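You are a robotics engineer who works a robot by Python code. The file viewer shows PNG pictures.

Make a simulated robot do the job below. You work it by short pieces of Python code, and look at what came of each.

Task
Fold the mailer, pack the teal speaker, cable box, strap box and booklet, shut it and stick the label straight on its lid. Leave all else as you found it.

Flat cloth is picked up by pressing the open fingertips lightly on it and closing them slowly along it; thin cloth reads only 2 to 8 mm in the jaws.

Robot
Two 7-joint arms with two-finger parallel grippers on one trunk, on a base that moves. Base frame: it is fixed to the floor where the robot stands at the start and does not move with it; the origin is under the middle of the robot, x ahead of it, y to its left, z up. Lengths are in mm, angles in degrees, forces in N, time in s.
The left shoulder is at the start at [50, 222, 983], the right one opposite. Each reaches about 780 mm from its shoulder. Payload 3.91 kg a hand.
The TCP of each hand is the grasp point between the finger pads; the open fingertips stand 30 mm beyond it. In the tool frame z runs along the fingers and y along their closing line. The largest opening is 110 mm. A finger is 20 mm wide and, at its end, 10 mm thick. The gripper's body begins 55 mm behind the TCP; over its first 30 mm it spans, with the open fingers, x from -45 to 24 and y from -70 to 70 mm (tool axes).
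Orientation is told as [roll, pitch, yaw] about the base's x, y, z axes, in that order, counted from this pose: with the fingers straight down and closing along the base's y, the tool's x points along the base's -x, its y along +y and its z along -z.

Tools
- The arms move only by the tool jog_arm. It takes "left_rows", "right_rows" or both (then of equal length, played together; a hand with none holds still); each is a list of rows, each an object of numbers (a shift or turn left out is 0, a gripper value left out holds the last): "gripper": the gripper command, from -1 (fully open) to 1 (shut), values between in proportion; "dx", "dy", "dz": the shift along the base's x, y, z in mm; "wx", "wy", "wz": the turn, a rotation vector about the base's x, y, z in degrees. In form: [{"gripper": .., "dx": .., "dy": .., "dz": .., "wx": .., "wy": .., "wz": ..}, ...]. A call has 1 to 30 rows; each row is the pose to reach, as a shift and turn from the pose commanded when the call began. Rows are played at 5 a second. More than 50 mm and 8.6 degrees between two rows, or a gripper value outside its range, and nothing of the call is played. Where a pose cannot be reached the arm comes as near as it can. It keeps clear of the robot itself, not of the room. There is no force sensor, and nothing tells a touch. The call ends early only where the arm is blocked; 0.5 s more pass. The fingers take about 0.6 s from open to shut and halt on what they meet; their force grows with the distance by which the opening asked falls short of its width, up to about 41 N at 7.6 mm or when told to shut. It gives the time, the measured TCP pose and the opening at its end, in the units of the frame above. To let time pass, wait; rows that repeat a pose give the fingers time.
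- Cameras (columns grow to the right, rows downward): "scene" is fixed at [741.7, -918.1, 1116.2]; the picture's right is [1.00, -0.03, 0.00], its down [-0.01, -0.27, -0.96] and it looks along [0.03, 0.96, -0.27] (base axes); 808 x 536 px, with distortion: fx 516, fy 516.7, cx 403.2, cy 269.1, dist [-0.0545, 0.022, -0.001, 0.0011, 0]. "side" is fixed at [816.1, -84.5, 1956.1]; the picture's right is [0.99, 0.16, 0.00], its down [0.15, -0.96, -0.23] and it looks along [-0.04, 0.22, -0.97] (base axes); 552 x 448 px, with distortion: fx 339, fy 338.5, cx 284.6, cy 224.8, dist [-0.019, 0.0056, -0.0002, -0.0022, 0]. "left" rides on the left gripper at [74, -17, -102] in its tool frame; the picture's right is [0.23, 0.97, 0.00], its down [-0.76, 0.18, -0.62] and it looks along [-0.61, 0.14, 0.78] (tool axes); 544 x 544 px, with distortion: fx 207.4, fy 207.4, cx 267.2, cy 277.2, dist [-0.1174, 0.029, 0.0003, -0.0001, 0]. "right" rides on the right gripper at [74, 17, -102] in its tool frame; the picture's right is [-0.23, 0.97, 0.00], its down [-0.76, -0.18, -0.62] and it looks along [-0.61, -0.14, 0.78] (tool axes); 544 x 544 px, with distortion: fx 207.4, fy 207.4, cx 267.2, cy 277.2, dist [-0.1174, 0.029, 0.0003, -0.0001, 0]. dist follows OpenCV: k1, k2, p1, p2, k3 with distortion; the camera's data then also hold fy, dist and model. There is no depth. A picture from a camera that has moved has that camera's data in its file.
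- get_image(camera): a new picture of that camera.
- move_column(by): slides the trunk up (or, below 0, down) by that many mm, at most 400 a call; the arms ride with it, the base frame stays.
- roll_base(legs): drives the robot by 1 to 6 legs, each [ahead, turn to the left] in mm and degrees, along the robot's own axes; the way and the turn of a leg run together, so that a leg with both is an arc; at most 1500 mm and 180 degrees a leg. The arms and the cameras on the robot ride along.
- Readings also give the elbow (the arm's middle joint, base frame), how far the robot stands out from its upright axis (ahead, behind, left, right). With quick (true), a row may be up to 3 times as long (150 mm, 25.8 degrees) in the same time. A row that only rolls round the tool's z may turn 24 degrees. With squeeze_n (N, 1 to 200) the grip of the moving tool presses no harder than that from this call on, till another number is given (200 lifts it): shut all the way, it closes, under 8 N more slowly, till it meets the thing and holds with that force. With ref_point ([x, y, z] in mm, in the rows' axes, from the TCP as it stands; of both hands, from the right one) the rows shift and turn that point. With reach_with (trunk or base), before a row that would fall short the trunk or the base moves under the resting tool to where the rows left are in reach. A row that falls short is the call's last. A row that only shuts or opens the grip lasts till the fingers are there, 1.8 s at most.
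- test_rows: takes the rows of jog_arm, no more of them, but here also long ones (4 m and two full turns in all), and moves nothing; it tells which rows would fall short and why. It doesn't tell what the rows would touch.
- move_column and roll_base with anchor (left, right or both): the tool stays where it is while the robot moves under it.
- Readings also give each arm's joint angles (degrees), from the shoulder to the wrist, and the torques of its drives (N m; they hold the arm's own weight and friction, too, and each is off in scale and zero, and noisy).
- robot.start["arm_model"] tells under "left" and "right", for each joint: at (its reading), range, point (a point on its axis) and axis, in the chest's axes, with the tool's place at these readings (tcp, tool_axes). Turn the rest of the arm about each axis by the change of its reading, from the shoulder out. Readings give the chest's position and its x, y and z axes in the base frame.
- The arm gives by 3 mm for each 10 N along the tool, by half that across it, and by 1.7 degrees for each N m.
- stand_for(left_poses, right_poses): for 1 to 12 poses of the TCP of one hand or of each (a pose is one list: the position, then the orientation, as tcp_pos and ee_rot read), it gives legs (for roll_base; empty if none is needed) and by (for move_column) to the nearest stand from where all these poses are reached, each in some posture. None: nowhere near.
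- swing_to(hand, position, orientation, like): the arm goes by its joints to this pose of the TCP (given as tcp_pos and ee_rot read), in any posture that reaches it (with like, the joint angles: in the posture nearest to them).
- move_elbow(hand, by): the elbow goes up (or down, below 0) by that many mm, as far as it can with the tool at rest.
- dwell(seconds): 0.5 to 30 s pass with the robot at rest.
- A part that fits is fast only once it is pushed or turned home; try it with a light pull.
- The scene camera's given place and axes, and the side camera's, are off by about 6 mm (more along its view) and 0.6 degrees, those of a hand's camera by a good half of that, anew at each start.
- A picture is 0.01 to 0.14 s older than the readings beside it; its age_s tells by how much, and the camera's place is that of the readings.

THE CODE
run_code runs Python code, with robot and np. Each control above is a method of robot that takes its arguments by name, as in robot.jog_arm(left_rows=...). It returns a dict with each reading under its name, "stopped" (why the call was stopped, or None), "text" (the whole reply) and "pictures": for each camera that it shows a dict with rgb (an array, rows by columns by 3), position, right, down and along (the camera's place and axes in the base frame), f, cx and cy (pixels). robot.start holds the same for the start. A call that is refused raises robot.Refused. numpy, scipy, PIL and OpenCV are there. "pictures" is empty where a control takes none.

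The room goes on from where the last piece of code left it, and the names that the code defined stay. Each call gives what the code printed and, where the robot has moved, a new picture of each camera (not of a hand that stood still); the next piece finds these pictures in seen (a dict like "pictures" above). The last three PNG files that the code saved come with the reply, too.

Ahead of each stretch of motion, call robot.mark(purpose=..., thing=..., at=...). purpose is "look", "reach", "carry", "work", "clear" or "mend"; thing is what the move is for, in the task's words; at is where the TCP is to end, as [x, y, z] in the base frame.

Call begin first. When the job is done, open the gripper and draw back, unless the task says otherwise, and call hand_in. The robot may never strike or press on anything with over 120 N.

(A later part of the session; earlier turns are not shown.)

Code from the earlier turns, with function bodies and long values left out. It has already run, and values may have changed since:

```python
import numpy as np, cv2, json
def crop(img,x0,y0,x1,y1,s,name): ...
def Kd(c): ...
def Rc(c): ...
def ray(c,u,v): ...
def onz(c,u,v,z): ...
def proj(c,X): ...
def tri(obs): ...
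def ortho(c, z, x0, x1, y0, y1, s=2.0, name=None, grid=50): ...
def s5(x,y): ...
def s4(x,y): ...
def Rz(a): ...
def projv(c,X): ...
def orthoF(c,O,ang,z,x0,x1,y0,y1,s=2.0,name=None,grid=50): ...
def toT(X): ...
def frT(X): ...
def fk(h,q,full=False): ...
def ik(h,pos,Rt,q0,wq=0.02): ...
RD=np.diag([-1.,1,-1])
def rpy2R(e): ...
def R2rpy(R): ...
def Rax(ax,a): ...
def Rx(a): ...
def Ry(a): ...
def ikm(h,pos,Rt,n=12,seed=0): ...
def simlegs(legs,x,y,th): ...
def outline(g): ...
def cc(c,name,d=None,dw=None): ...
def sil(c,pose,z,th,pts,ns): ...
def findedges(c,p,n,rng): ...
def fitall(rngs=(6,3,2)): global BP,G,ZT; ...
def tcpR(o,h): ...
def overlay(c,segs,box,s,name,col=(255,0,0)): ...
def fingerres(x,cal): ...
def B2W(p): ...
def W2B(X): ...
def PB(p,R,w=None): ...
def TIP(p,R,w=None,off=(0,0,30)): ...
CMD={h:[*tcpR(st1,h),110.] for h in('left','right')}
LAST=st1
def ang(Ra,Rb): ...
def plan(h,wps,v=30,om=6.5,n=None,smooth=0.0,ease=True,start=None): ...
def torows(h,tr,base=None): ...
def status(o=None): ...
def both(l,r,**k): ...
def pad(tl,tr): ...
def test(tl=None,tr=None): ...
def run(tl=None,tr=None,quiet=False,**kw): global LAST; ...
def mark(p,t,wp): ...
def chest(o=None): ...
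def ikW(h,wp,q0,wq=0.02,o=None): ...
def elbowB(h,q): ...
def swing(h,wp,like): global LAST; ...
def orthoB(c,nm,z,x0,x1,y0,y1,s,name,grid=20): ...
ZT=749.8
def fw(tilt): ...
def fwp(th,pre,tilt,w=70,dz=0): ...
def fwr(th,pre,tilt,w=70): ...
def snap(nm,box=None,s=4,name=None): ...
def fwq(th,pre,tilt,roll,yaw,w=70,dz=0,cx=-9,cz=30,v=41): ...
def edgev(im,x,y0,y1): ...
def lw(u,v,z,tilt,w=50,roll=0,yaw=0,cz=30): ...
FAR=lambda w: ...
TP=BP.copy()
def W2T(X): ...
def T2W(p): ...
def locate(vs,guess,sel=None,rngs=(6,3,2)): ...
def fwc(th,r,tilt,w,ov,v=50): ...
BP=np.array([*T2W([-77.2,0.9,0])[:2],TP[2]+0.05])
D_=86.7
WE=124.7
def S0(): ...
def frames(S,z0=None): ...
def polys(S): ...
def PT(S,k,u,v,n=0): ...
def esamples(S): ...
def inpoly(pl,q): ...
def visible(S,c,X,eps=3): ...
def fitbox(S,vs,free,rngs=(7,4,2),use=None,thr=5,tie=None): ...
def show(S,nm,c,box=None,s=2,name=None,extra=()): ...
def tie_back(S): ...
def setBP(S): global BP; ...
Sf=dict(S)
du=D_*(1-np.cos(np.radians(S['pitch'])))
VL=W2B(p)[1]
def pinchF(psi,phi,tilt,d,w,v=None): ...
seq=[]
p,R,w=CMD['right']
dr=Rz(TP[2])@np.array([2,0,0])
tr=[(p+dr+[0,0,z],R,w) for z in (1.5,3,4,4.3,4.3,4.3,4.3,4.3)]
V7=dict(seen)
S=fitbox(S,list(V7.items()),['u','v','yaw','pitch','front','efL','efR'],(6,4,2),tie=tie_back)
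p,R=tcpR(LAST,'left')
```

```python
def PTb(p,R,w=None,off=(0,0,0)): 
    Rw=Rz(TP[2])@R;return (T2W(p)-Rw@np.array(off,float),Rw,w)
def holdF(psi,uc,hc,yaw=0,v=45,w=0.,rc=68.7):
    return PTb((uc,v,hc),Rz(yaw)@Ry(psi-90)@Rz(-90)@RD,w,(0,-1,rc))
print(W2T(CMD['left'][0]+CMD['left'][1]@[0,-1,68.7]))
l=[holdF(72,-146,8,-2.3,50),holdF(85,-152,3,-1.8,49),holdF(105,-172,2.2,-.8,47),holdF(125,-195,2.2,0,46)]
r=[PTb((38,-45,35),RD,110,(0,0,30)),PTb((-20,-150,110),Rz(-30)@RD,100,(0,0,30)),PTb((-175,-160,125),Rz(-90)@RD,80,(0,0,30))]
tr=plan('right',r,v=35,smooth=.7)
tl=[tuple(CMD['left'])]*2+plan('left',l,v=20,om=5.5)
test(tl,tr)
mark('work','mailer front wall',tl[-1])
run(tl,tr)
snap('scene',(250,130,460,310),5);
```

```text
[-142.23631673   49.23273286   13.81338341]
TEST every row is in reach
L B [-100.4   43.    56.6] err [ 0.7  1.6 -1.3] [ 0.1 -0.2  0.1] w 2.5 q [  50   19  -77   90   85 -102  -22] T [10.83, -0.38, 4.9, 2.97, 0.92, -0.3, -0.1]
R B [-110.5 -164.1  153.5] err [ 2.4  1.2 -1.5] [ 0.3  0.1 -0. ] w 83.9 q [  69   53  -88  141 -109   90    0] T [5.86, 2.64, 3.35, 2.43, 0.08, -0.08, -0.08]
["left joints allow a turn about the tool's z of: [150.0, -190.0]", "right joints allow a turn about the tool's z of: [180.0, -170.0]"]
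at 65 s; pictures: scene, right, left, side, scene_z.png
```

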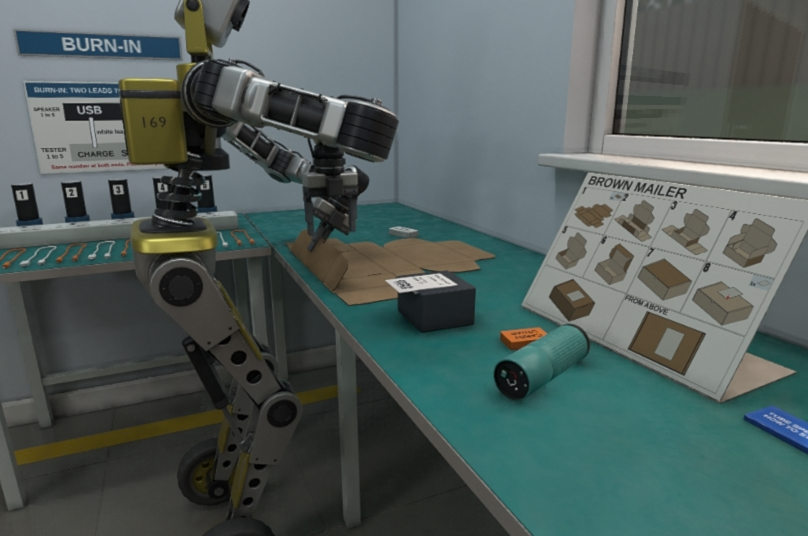

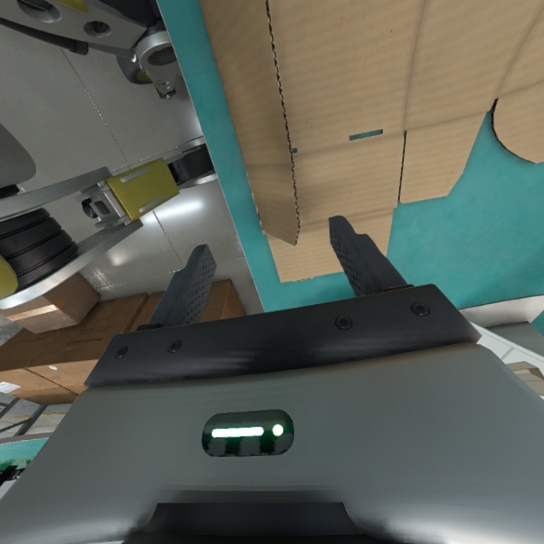

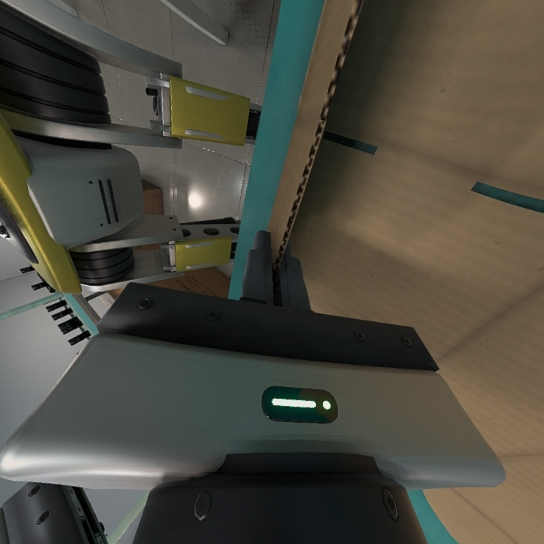

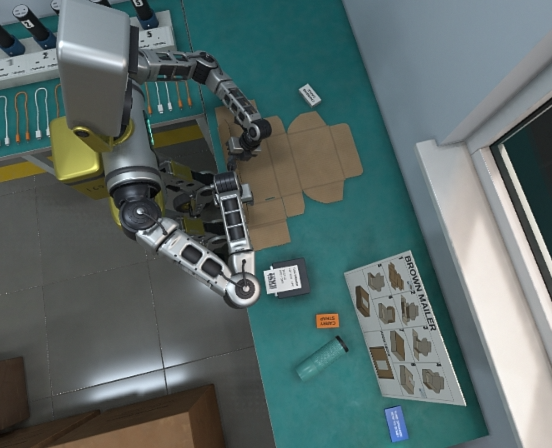

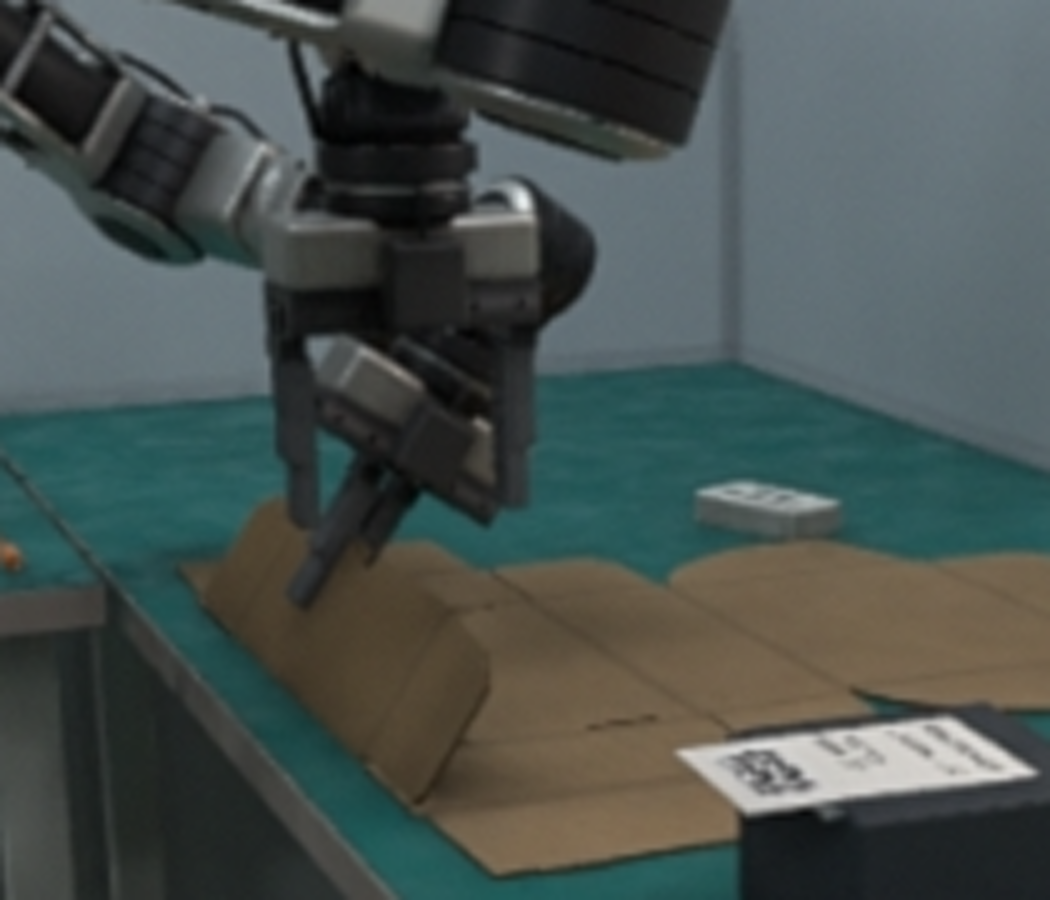

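```python
l=[holdF(117,-195,3,0,46,30),holdF(103,-195,5,0,46,70),holdF(90,-195,7,0,46,90)]
tl=plan('left',l,v=20,om=6.5)
mark('clear','mailer front wall',tl[-1])
run(tl,None)
V8={k:snap(k) for k in('left','right','scene','side')}
S.update(u=-108,v=0,yaw=0,pitch=0,w=0,back=0,efL=0,efR=0,oL=0,oR=0)
crop(V8['scene']['rgb'],250,130,460,310,5,'a.png')
```

```text
L B [-139.9   39.9   77.3] err [0.3 0.1 1.6] [ 0.1 -0.1  0.1] w 89.7 q [ 50  26 -88 125  52 -97   4] T [10.01, -0.77, 5.07, 3.34, 0.29, -0.07, -0.05]
R B [-109.9 -165.   153.9] err [ 3.   0.3 -1.1] [ 0.2  0.  -0. ] w 80.1 q [  69   53  -88  140 -109   90   -1] T [5.53, 2.13, 3.09, 2.65, 0.0, 0.02, -0.06]
["left joints allow a turn about the tool's z of: [210.0, -190.0]"]
at 69 s; pictures: scene, right, left, side, a.png
```

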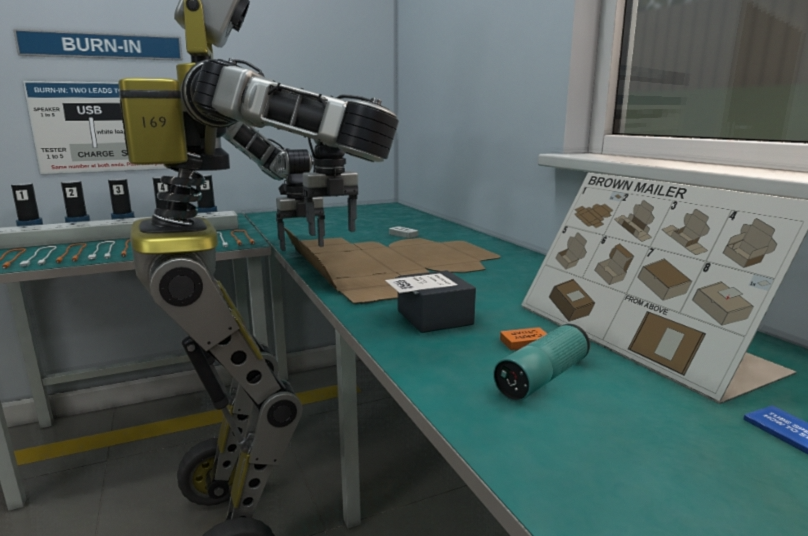

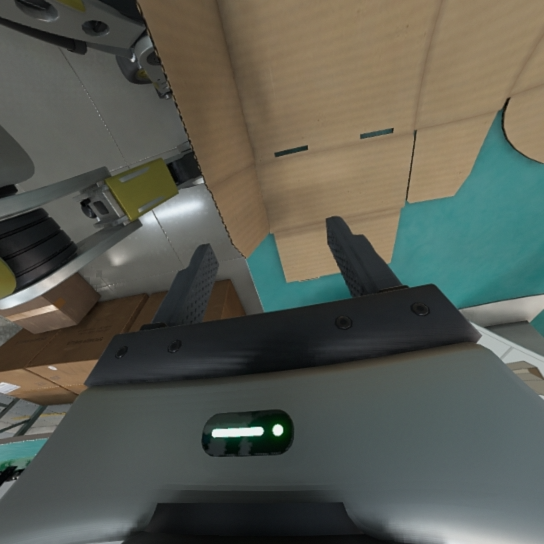

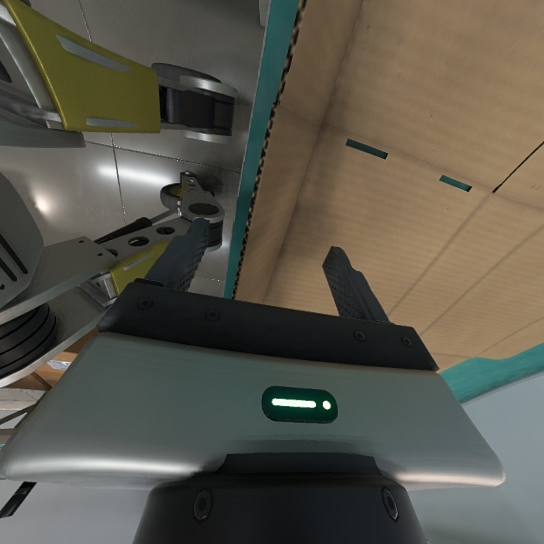

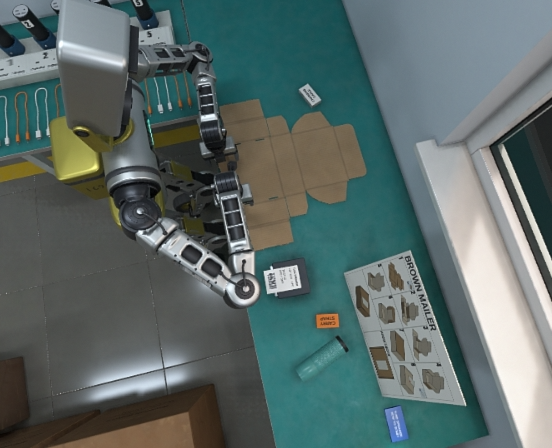

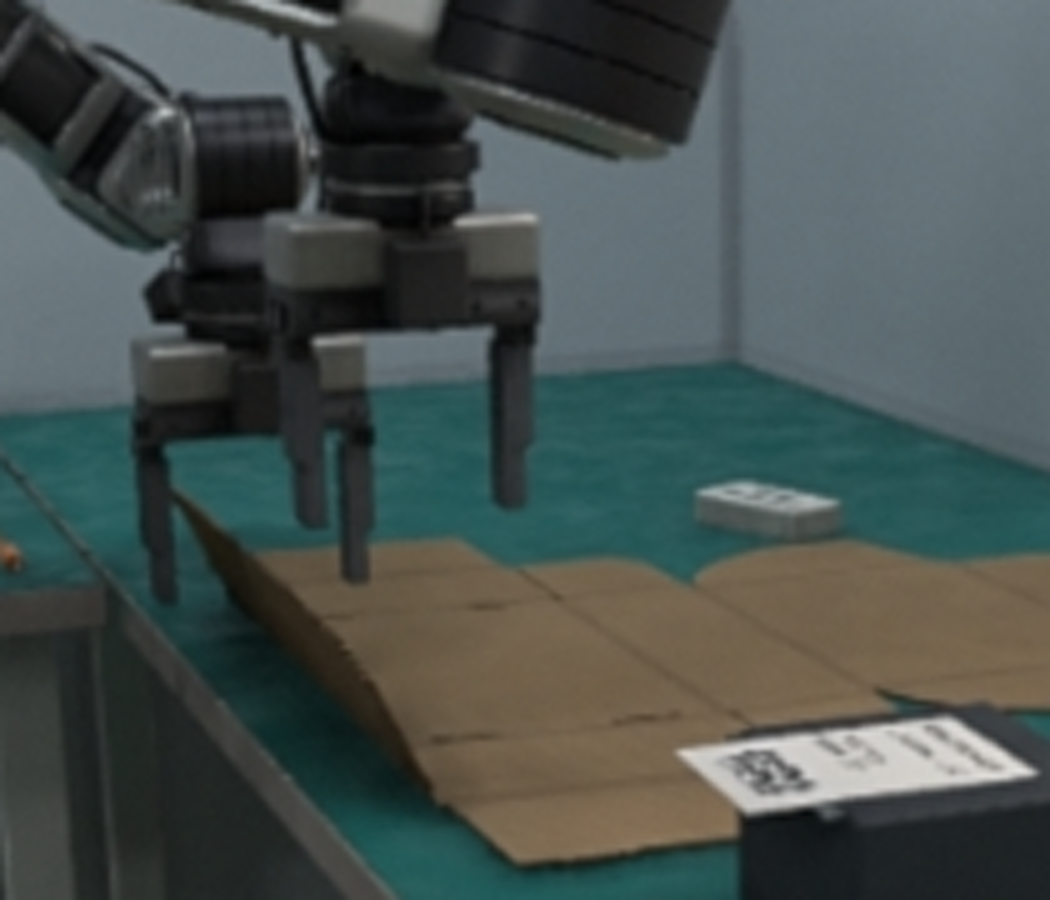

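```python
S.update(u=-92,front=62)
S=fitbox(S,[('side',V8['side'])],['u','v','yaw'],(8,5,3),use=['lid','tuck','dL','dR','iL','iR','ebL','ebR'])
S=fitbox(S,list(V8.items()),['u','v','yaw','front','efL','efR'],(12,8,4,2))
show(S,'right',V8['right'],(100,0,544,330),2.5);show(S,'left',V8['left'],(150,0,544,350),2.5)
```

```text
n [190] med 0.28 {'u': -89.5, 'v': 1.5, 'yaw': -0.5}
n [108, 137, 294, 331] med 0.57 {'u': -90.5, 'v': 1.1, 'yaw': -0.9, 'front': 65.0, 'efL': 17.2, 'efR': 3.0}
at 69 s; pictures: right_m.png, left_m.png
```

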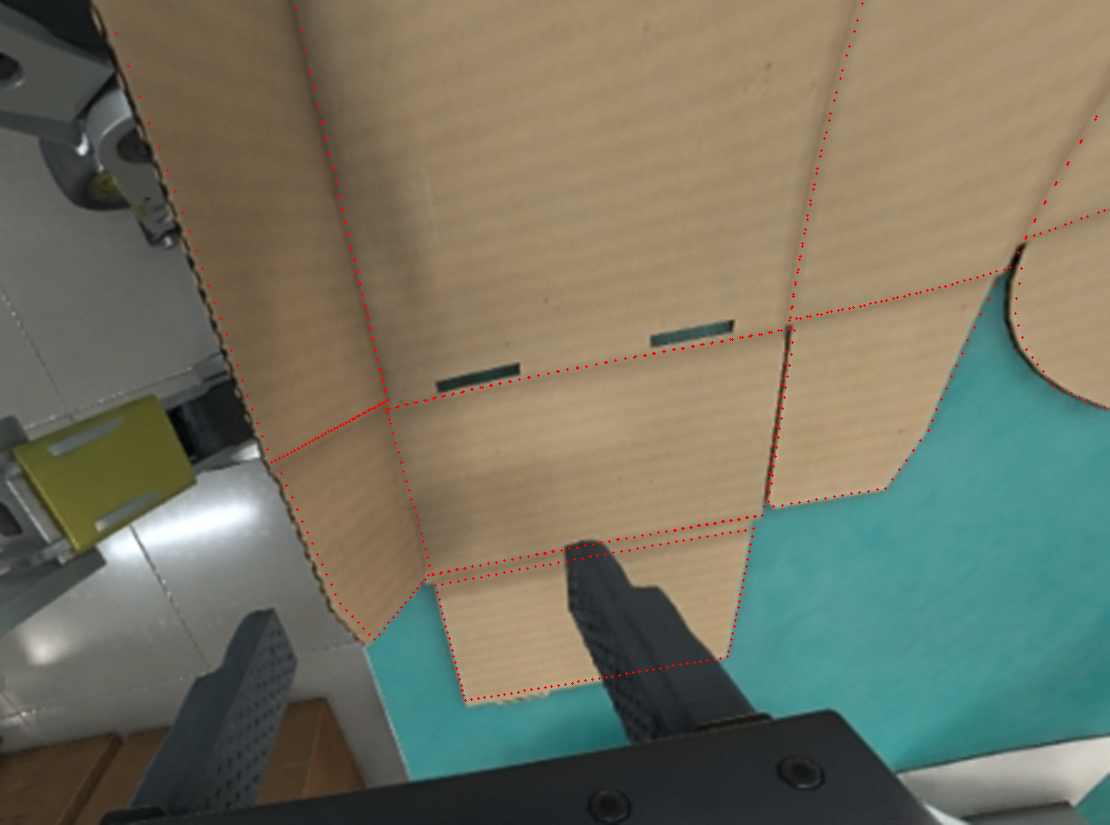

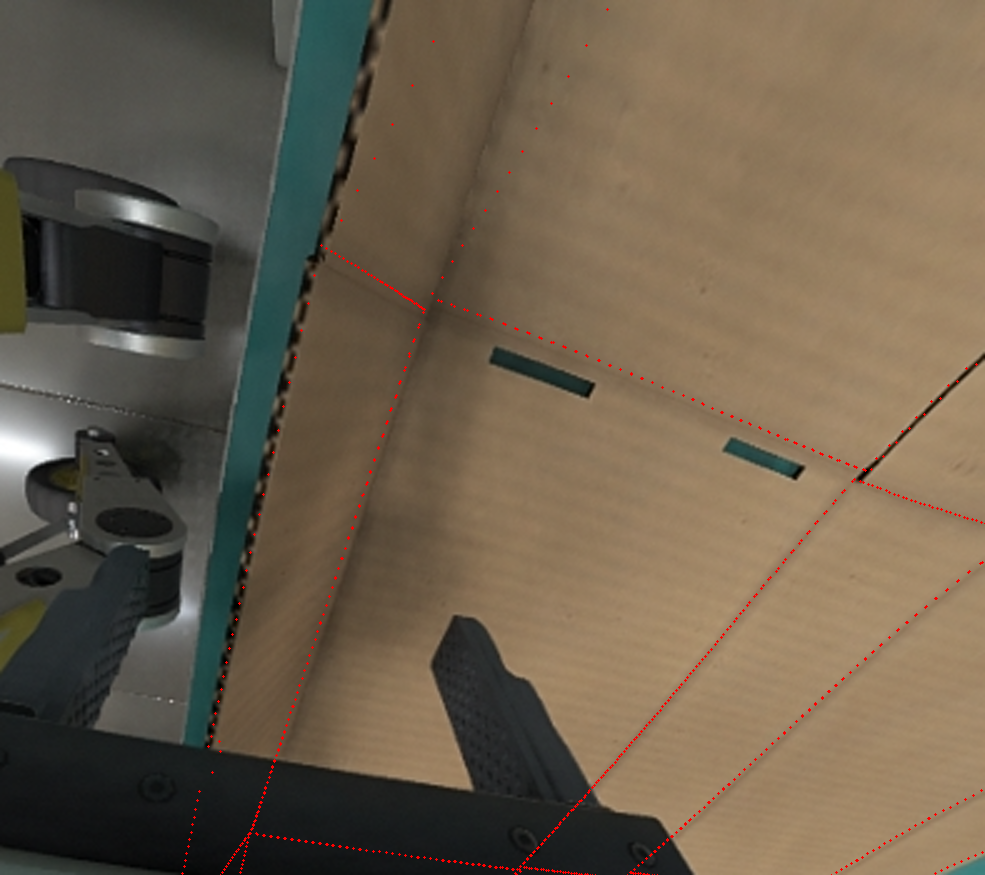

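```python
S.update(efL=0,efR=0,front=64);setBP(S)
RY=Rz(-90)@RD
def fo(u,v,z,w,tilt=0): return TIP((u,v,z),Ry(-tilt)@RY,w,(0,-w/2,30))
l=[TIP((-105,47,105),RY,90),TIP((20,70,100),RY,90),TIP((80,75,30),RY,90),TIP((80,75,12),RY,90),TIP((80,75,-3),RY,90)]
r=[fo(-138,-100,118,70),fo(-138,-62,95,60),fo(-134,-60,52,55)]
tl=plan('left',l,v=32,smooth=.4);tr=[tuple(CMD['right'])]*4+plan('right',r,v=22,smooth=.4)
print([W2B(p+R@[0,0,30]).round().tolist() for p,R,w in tl]);print([W2B(p+R@[0,-w/2,30]).round().tolist() for p,R,w in tr])
def fpush(psi,r,w=45,v=-60):
    a=np.radians(psi);return fo(-D_-r*np.cos(a)-1.5*np.sin(a),v,1.3+r*np.sin(a)-1.5*np.cos(a),w)
push=[fo(-122,-60,52,50),fo(-108,-60,53,45),fo(-95,-60,55,45)]+[fpush(p,56) for p in(95,107,119,131,143,153,161,165,165,165,165)]
tl,tr=pad(tl,tr)
test(tl,tr+push)
```

```text
[[-104.0, 44.0, 53.0], [-105.0, 45.0, 77.0], [-98.0, 48.0, 101.0], [-71.0, 53.0, 104.0], [-41.0, 59.0, 102.0], [-10.0, 64.0, 101.0], [19.0, 69.0, 96.0], [41.0, 72.0, 76.0], [61.0, 73.0, 52.0], [77.0, 75.0, 27.0], [80.0, 75.0, 5.0], [80.0, 75.0, -3.0]]
[[-122.0, -163.0, 125.0], [-122.0, -163.0, 125.0], [-122.0, -163.0, 125.0], [-122.0, -163.0, 125.0], [-123.0, -159.0, 124.0], [-127.0, -145.0, 123.0], [-131.0, -126.0, 121.0], [-136.0, -108.0, 119.0], [-138.0, -91.0, 112.0], [-138.0, -75.0, 102.0], [-137.0, -63.0, 90.0], [-136.0, -61.0, 71.0], [-134.0, -60.0, 57.0], [-134.0, -60.0, 52.0]]
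TEST every row is in reach
at 69 s; pictures: scene, side
```

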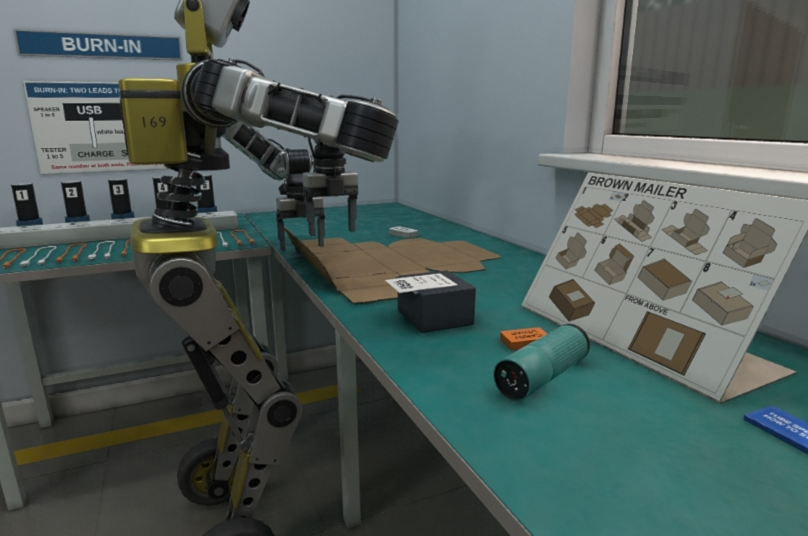

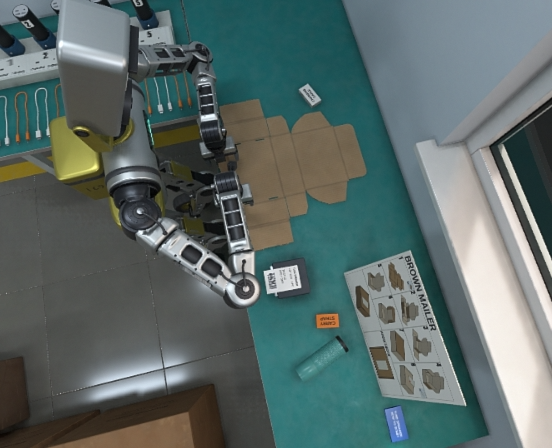

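```python
CMD['right'][0]=CMD['right'][0]+Rz(TP[2])@np.array([1.8,.8,-.8])
tr[:4]=[tuple(CMD['right'])]*4
mark('reach','mailer front wall',tr[-1])
run(tl,tr)
mark('work','mailer front wall',push[-1])
run(None,push)
V9={k:snap(k) for k in('left','right','scene','side')}
S.update(front=165)
S=fitbox(S,list(V9.items()),['u','v','yaw','front'],(6,4,2))
show(S,'scene',V9['scene'],(250,150,510,310),5)
```

```text
L B [81.9 75.2 34.6] err [1.9 0.2 7.6] [0.  0.  0.2] w 89.8 q [ 58  22 -83  84  61 -82 -30] T [9.57, -0.23, 3.32, 0.99, -0.22, 0.91, -0.08]
R B [-106.9  -58.9   82.3] err [-0.4  1.1  0.3] [-0.1 -0.1 -0. ] w 55.7 q [  61   27  -98  127 -123   90   15] T [6.4, 0.45, 3.5, 3.61, 0.09, -0.05, -0.09]
["left joints allow a turn about the tool's z of: [150.0, -240.0]", "right joints allow a turn about the tool's z of: [180.0, -220.0]"]
L B [82.  75.2 34.6] err [2.  0.2 7.6] [0.  0.  0.2] w 89.7 q [ 58  22 -83  84  61 -82 -30] T [9.63, 0.31, 3.23, 1.39, 0.0, 0.62, -0.08]
R B [-12.2 -60.   54.2] err [-1.7 -0.   7. ] [-0.1  1.   0.3] w 45.6 q [  63   27  -95  108 -117   82   -4] T [6.54, 2.27, 2.5, -0.58, -1.61, -0.27, 0.03]
["right joints allow a turn about the tool's z of: [210.0, -180.0]"]
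n [96, 88, 294, 288] med 0.51 {'u': -90.1, 'v': -0.4, 'yaw': -0.6, 'front': 158.9}
at 76 s; pictures: scene, right, left, side, scene_m.png
```

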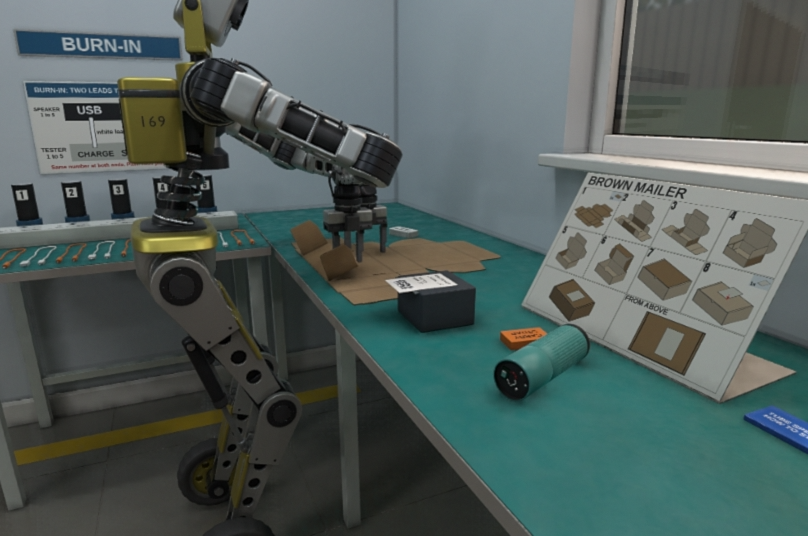

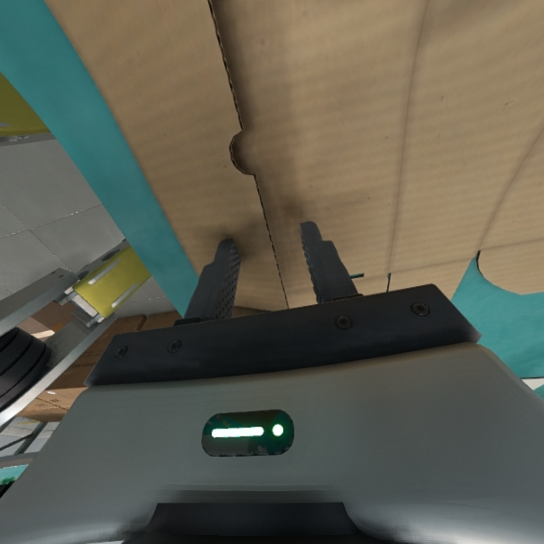

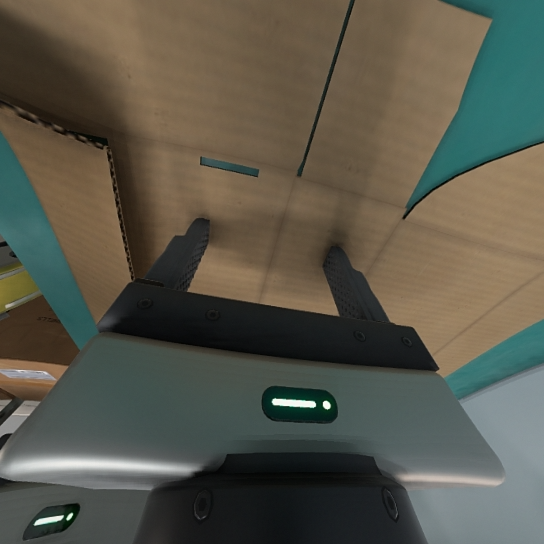

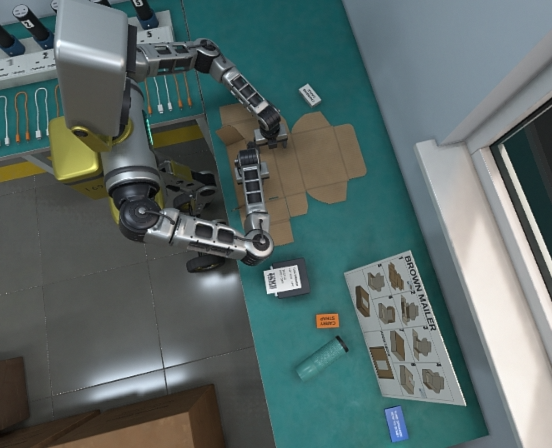

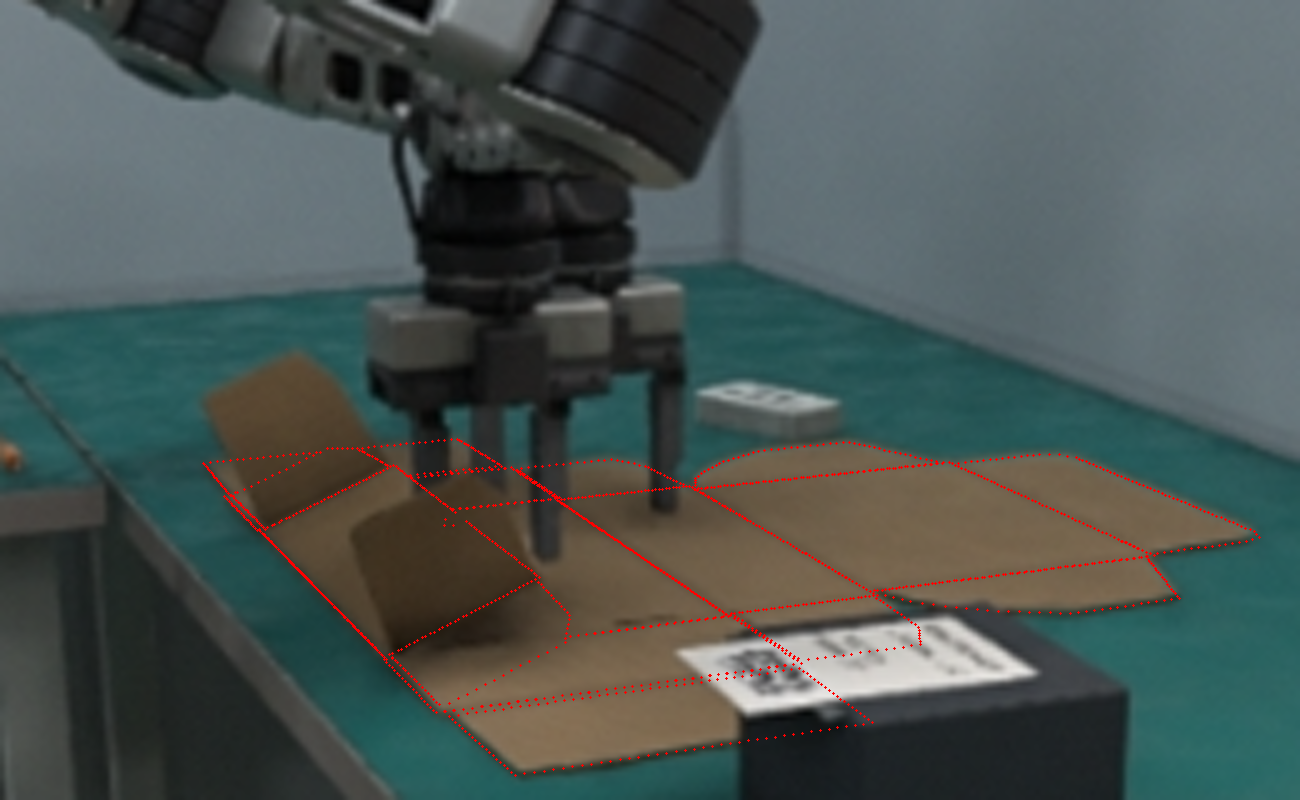

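```python
back=[fpush(p,56,w) for p,w in((157,45),(146,45),(133,48),(120,54),(107,62),(95,70))]+[fo(-104,-60,55,76),fo(-118,-60,53,80),fo(-126,-60,52,80)]
mark('clear','mailer front wall',back[-1])
run(None,back)
V10={k:snap(k) for k in('left','right','scene','side')}
crop(V10['scene']['rgb'],250,150,460,310,5,'a.png')
```

```text
L B [82.1 75.2 34.6] err [2.1 0.2 7.6] [0.  0.  0.2] w 89.7 q [ 58  22 -83  84  61 -82 -30] T [9.8, -0.23, 3.35, 0.92, -0.15, 0.8, -0.12]
R B [-85.  -60.4  82.5] err [ 1.  -0.4  0.5] [ 0.2 -0.3 -0. ] w 79.7 q [  62   28  -96  125 -122   88   11] T [6.15, -0.64, 3.36, 3.72, 0.01, 0.03, -0.06]
["right joints allow a turn about the tool's z of: [180.0, -200.0]"]
at 78 s; pictures: scene, right, side, a.png
```

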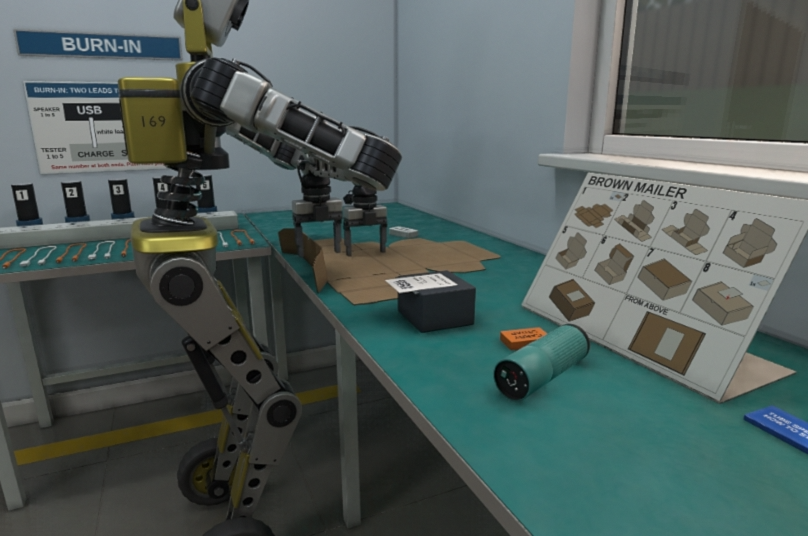

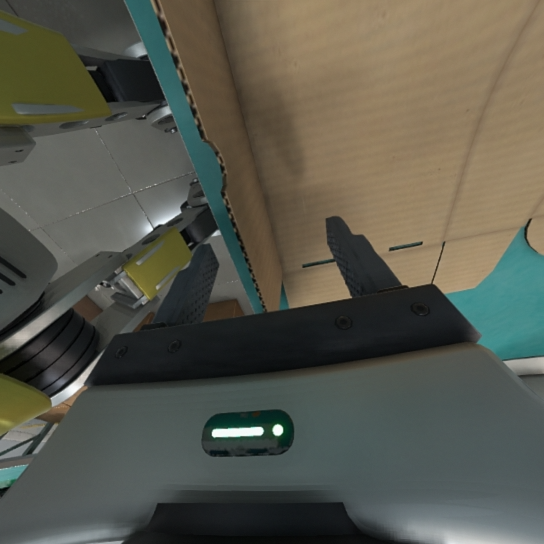

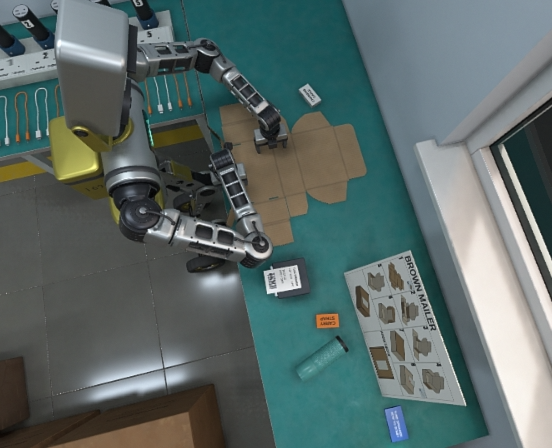

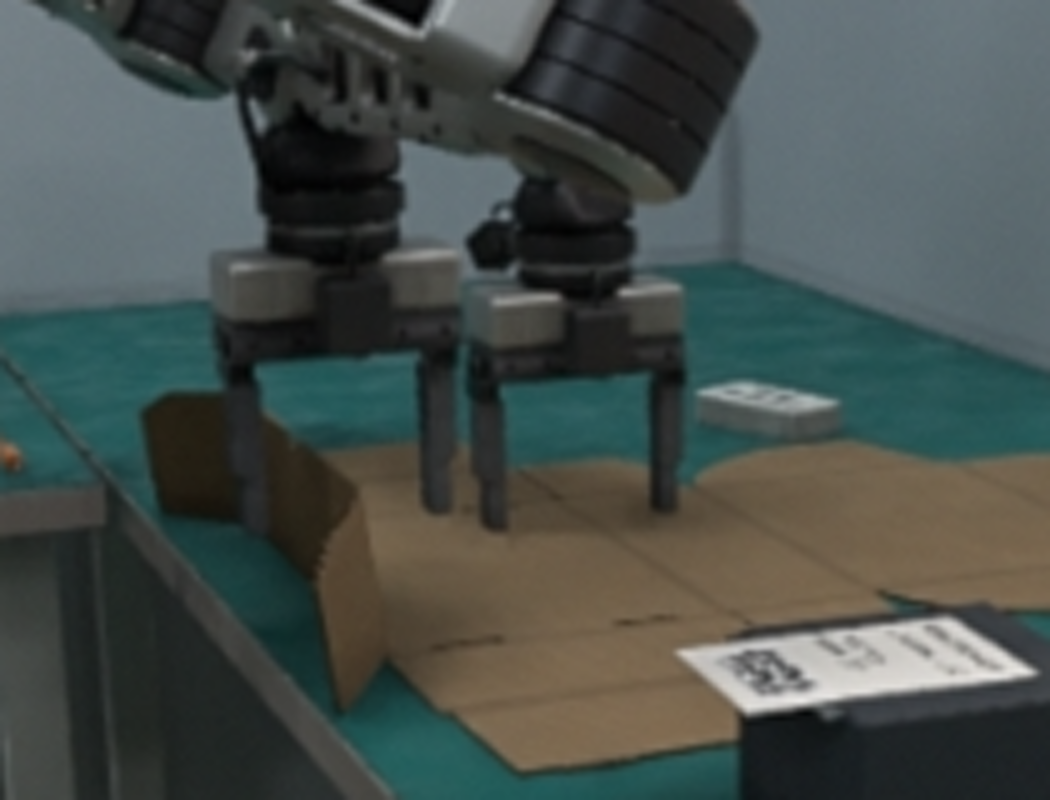

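```python
S9=dict(S);S9.update(efL=-60,efR=-60)
S9=fitbox(S9,[(k,V9[k]) for k in('scene','left','side')],['front','efL','efR'],(8,4,2),use=['front','efL','efR'])
show(S9,'scene',V9['scene'],(250,150,510,310),5,'a.png')
S.update(front=82,efL=-30,efR=-30)
S=fitbox(S,list(V10.items()),['u','v','yaw','front','efL','efR'],(10,6,4,2))
show(S,'scene',V10['scene'],(250,150,510,310),5);show(S,'right',V10['right'],(100,0,544,330),2.5)
```

```text
n [47, 14, 28] med 0.5 {'front': 157.6, 'efL': -65.7, 'efR': -67.1}
n [93, 79, 274, 271] med 0.52 {'u': -89.6, 'v': -0.7, 'yaw': -0.5, 'front': 83.1, 'efL': -27.2, 'efR': -29.6}
at 78 s; pictures: a.png, scene_m.png, right_m.png
```

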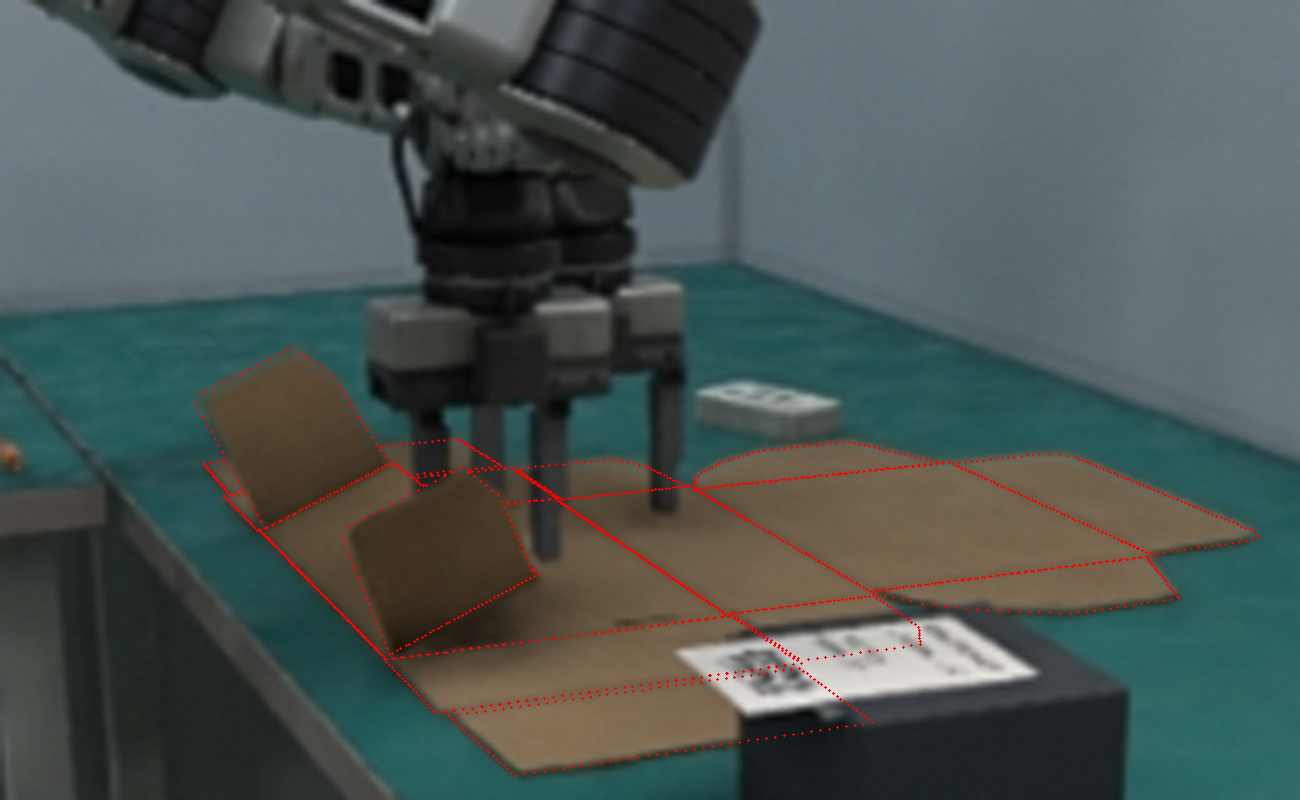

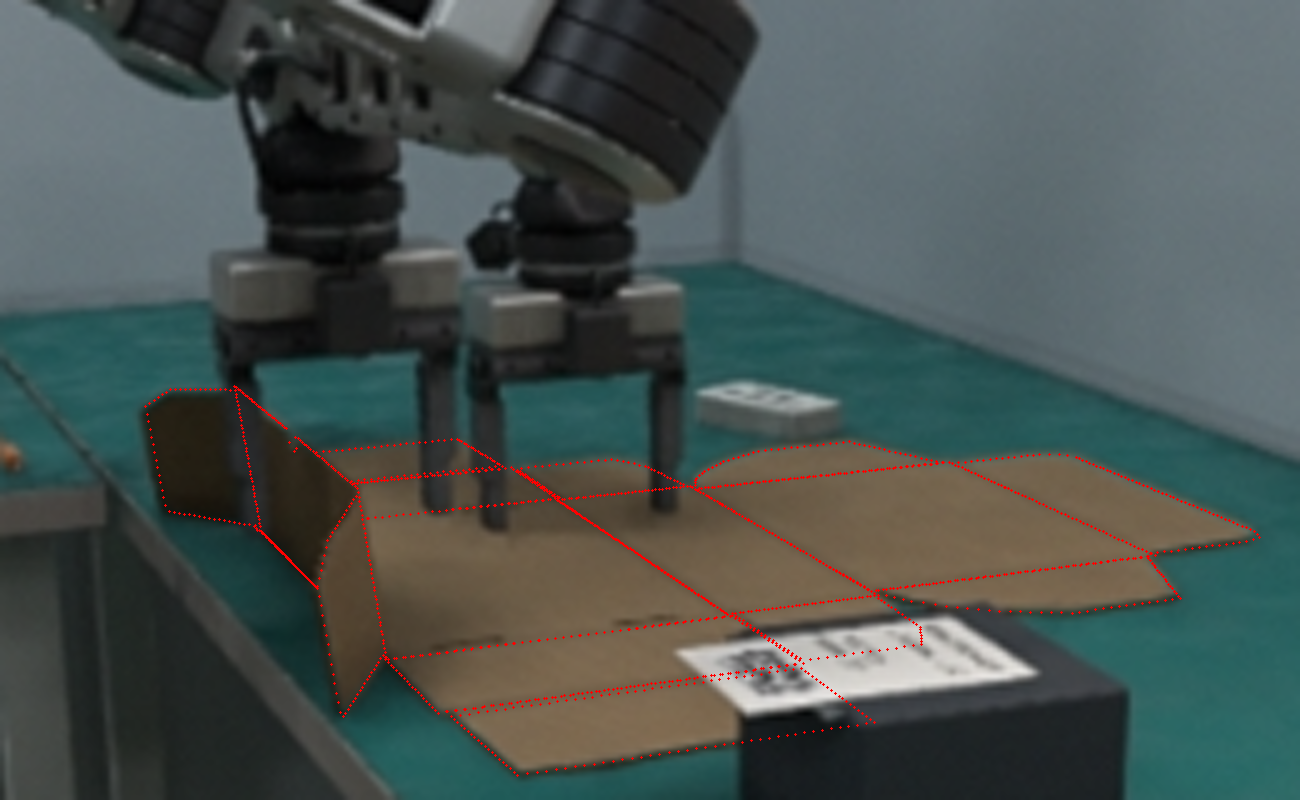

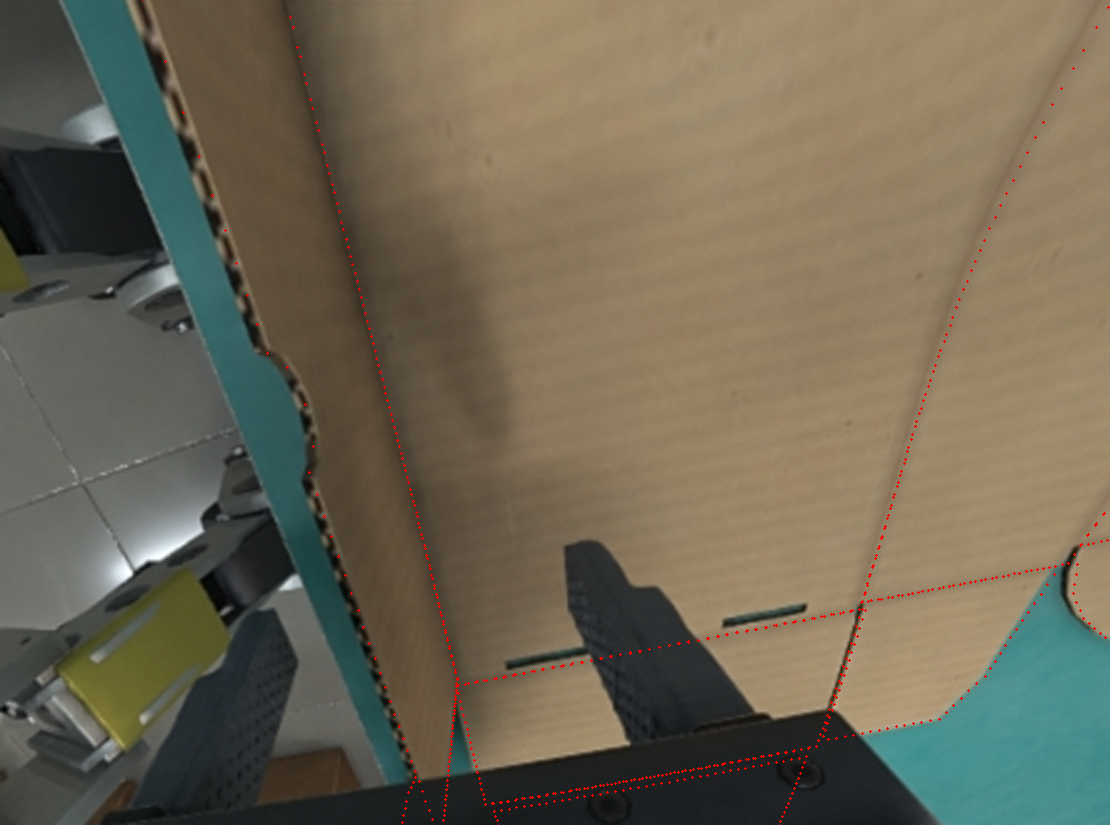

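```python
setBP(S)
def rolled(S,rho,v0=-200):
    S2=dict(S);a=np.radians(rho);dv=v0-v0*np.cos(a)
    S2.update(roll=rho,w=-v0*np.sin(a),v=S['v']+dv*np.cos(np.radians(S['yaw'])),u=S['u']-dv*np.sin(np.radians(S['yaw'])));return S2
def grip(S,k,uv,zdir,xs,w=0.,off=(0,0,30)):
    # pinch on panel k: fingertips at flat coords uv, tool z along flat direction zdir, xs picks the camera side
    R,t=frames(S,1.2)[k];z=np.array([*zdir,0.]);z/=np.linalg.norm(z);y=np.array([0,0,float(xs)]);x=np.cross(y,z)
    Rw=R@np.c_[x,y,z];return (R@np.array([*uv,0.])+t-Rw@np.array(off,float),Rw,w)
def lowest(wp):
    p,R,w=wp;w=w or 0
    pts=[(x,y,z) for x in(-24,24) for y in(-70,70) for z in(-55,-105)]+[(-45,y,z) for y in(-23,23) for z in(-55,-100)]+[(x,s*(w/2+10),30) for x in(-10,10) for s in(1,-1)]+[(x,y,z) for x in(55,95) for y in(-35,35) for z in(-85,-120)]
    h=[(p+R@np.array(q))[2]-ZT for q in pts]+[(p-R[:,2]*190)[2]-ZT-55]
    return round(min(h)),int(np.argmin(h))
def track(h,wps,q0,o=None,wq=.05):
    q=np.array(q0,float);out=[]
    for wp in wps:
        q,e=ikW(h,wp,q,wq,o);out.append((q.round(),round(e,1)))
    return out
gam=np.radians(12);ZE=(-np.sin(gam),-np.cos(gam));EUV=(139,WE+41)
def earB(al,be,S_=None,w=0.):
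    S2=dict(S_ or S);S2.update(back=al,ebL=be);return grip(S2,'ebL',EUV,ZE,1,w)
print('tool x in B',Rz(-BP[2])@earB(0,45)[1][:,0])
AB=[(0,45),(15,42),(30,36),(45,29),(60,21),(75,11),(90,0),(105,-11),(120,-19),(140,-23)]
wps=[earB(*a) for a in AB]
for q0 in (LAST['left_joint angles'],[60,40,-80,80,60,-60,120],[60,40,-80,80,-100,60,60]):
    print()
    for a,wp,(q,e) in zip(AB,wps,track('left',wps,q0)): print(a,q,e,lowest(wp),elbowB('left',q).round())
```

```text
tool x in B [ 0.9781476  -0.14701577 -0.14701577]

(0, 45) [  46.   27.  -44.   56.   90.  -86. -171.] 24.1 (22, 15) [-114.  343.  242.]
(15, 42) [  39.   36.  -44.   75.   90.  -74. -171.] 31.2 (33, 13) [-153.  383.  236.]
(30, 36) [  36.   47.  -52.   91.   90.  -54. -171.] 55.3 (37, 13) [-186.  425.  254.]
(45, 29) [  64.   58. -101.  103.   90.  -13. -171.] 79.7 (35, 0) [-169.  460.  341.]
(60, 21) [  83.   41. -145.   74.   38.   54. -119.] 0.2 (32, 0) [-93. 408. 376.]
(75, 11) [  76.   39. -141.   64.   34.   66. -132.] 0.0 (27, 8) [-93. 399. 348.]
(90, 0) [  72.   35. -139.   54.   29.   76. -144.] 0.0 (27, 8) [-86. 382. 329.]
(105, -11) [  72.   32. -139.   49.   23.   81. -157.] 0.0 (27, 10) [-78. 369. 326.]
(120, -19) [  77.   34. -139.   55.   16.   76. -170.] 0.0 (29, 2) [-76. 378. 349.]
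(140, -23) [  61.   49. -101.   70.  -20.   62. -171.] 0.2 (20, 2) [-141.  431.  315.]

(0, 45) [  44.    8.   -0.   42.   49. -105.  171.] 0.5 (22, 15) [-97. 263. 222.]
(15, 42) [  31.    9.    4.   65.   52. -103.  167.] 0.0 (33, 13) [-147.  267.  179.]
(30, 36) [  23.    9.    9.   75.   58. -100.  155.] 0.0 (37, 13) [-183.  267.  158.]
(45, 29) [ 18.   8.  13.  77.  65. -97. 138.] 0.0 (35, 0) [-206.  263.  147.]
(60, 21) [ 16.   8.  16.  73.  72. -98. 119.] 0.0 (32, 0) [-216.  263.  143.]
(75, 11) [  19.   10.   16.   64.   78. -102.   97.] 0.0 (27, 8) [-203.  274.  150.]
(90, 0) [  25.   12.   13.   54.   79. -107.   76.] 0.0 (27, 8) [-176.  284.  166.]
(105, -11) [  29.   13.    8.   49.   78. -111.   58.] 0.0 (27, 10) [-159.  288.  177.]
(120, -19) [  28.   14.    5.   55.   76. -111.   45.] 0.0 (29, 2) [-164.  292.  175.]
(140, -23) [  19.   14.    6.   70.   76. -107.   32.] 0.0 (20, 2) [-204.  291.  154.]

(0, 45) [ 55.  26. -62.  43. -73.  84.  -4.] 0.2 (22, 15) [-88. 336. 270.]
(15, 42) [ 47.  37. -57.  65. -74.  71.  -7.] 0.1 (33, 13) [-132.  386.  260.]
(30, 36) [ 37.  43. -51.  75. -70.  62. -21.] 0.0 (37, 13) [-174.  410.  246.]
(45, 29) [ 28.  44. -43.  77. -64.  59. -42.] 0.0 (35, 0) [-204.  414.  230.]
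(60, 21) [ 23.  42. -36.  74. -58.  63. -65.] 0.0 (32, 0) [-217.  407.  216.]
(75, 11) [ 24.  37. -33.  64. -55.  74. -88.] 0.0 (27, 8) [-206.  387.  204.]
(90, 0) [  29.   33.  -33.   54.  -57.   86. -108.] 0.1 (27, 8) [-182.  371.  205.]
(105, -11) [  34.   31.  -36.   49.  -61.   93. -125.] 0.0 (27, 10) [-160.  362.  213.]
(120, -19) [  33.   33.  -36.   55.  -65.   91. -136.] 0.0 (29, 2) [-167.  371.  215.]
(140, -23) [  25.   38.  -33.   70.  -69.   82. -150.] 0.0 (20, 2) [-204.  392.  209.]
at 78 s; pictures: none, as the robot has not moved
```

```python
def holdR(S_,w=0.,dz=0): return grip({**S_,'front':90},'front',(-D_-40-dz,-60),(1,0),-1,w)
hr=holdR(S);print(W2B(hr[0]),(Rz(-BP[2])@hr[1]).round(2),ang(hr[1],CMD['right'][1]))
if ang(hr[1],CMD['right'][1])>20:
    def holdR(S_,w=0.,dz=0): return grip({**S_,'front':90},'front',(-D_-40-dz,-60),(1,0),1,w)
    hr=holdR(S);print(W2B(hr[0]),ang(hr[1],CMD['right'][1]))
def earPre(Sr,back,w=46):
    # hand at 45 deg, lower pad at the tip of the flat ear, drawn back by 'back' along the ear's plane
    _,R,_=earB(0,45);tip=PT(Sr,'ebL',139+41*np.tan(gam),207.4,-1.5);out=frames(Sr)['ebL'][0][:,1]
    low=-1 if R[2,1]>0 else 1
    return (tip+out*back-R@np.array([0,low*w/2,30-42.5]),R,w)
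Sr=rolled(S,8.5);pre=earPre(Sr,55);pre=(pre[0]+[0,0,25],pre[1],50)
print(W2B(pre[0]),lowest(pre),lowest(earPre(Sr,0)),W2B(earPre(Sr,0)[0]),W2B(earB(0,45)[0]))
up=TIP((85,130,90),RY,60)
q1,_=ikW('left',up,LAST['left_joint angles']);q2,e=ikW('left',pre,[55,30,-65,50,-75,80,-4]);print(q1.round(),q2.round(),e)
cp,cR=chest();a=up[0];d=(pre[0]-a)/np.linalg.norm(pre[0]-a)
X=np.array([cR@fk('left',q1+(q2-q1)*t)[0]+cp for t in np.linspace(0,1,9)])
print(np.linalg.norm(np.cross(X-a,d),axis=1).round(),[W2T(x).round().tolist() for x in X])
```

```text
[-86.7 -60.   71.2] [[ 0. -1.  0.]
 [-1.  0. -0.]
 [ 0. -0. -1.]] 179.57794360164075
[-86.7 -60.   71.2] 0.42205639835926356
[145.11592289 232.63350835 100.23131886] (53, 15) (22, 15) [145.11592289 178.23763586  67.10180125] [145.23735072 174.44102207  50.94102207]
[ 65.  33. -77.  96.  69. -91. -32.] [ 59.  34. -62.  46. -70.  90.  -4.] 0.0024926499774982885
[  0.  96. 178. 236. 262. 245. 188. 101.   0.] [[-3.0, 129.0, 120.0], [104.0, 126.0, 134.0], [188.0, 134.0, 179.0], [232.0, 138.0, 231.0], [237.0, 131.0, 263.0], [215.0, 122.0, 257.0], [175.0, 128.0, 214.0], [122.0, 164.0, 152.0], [58.0, 231.0, 100.0]]
at 78 s; pictures: none, as the robot has not moved
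```

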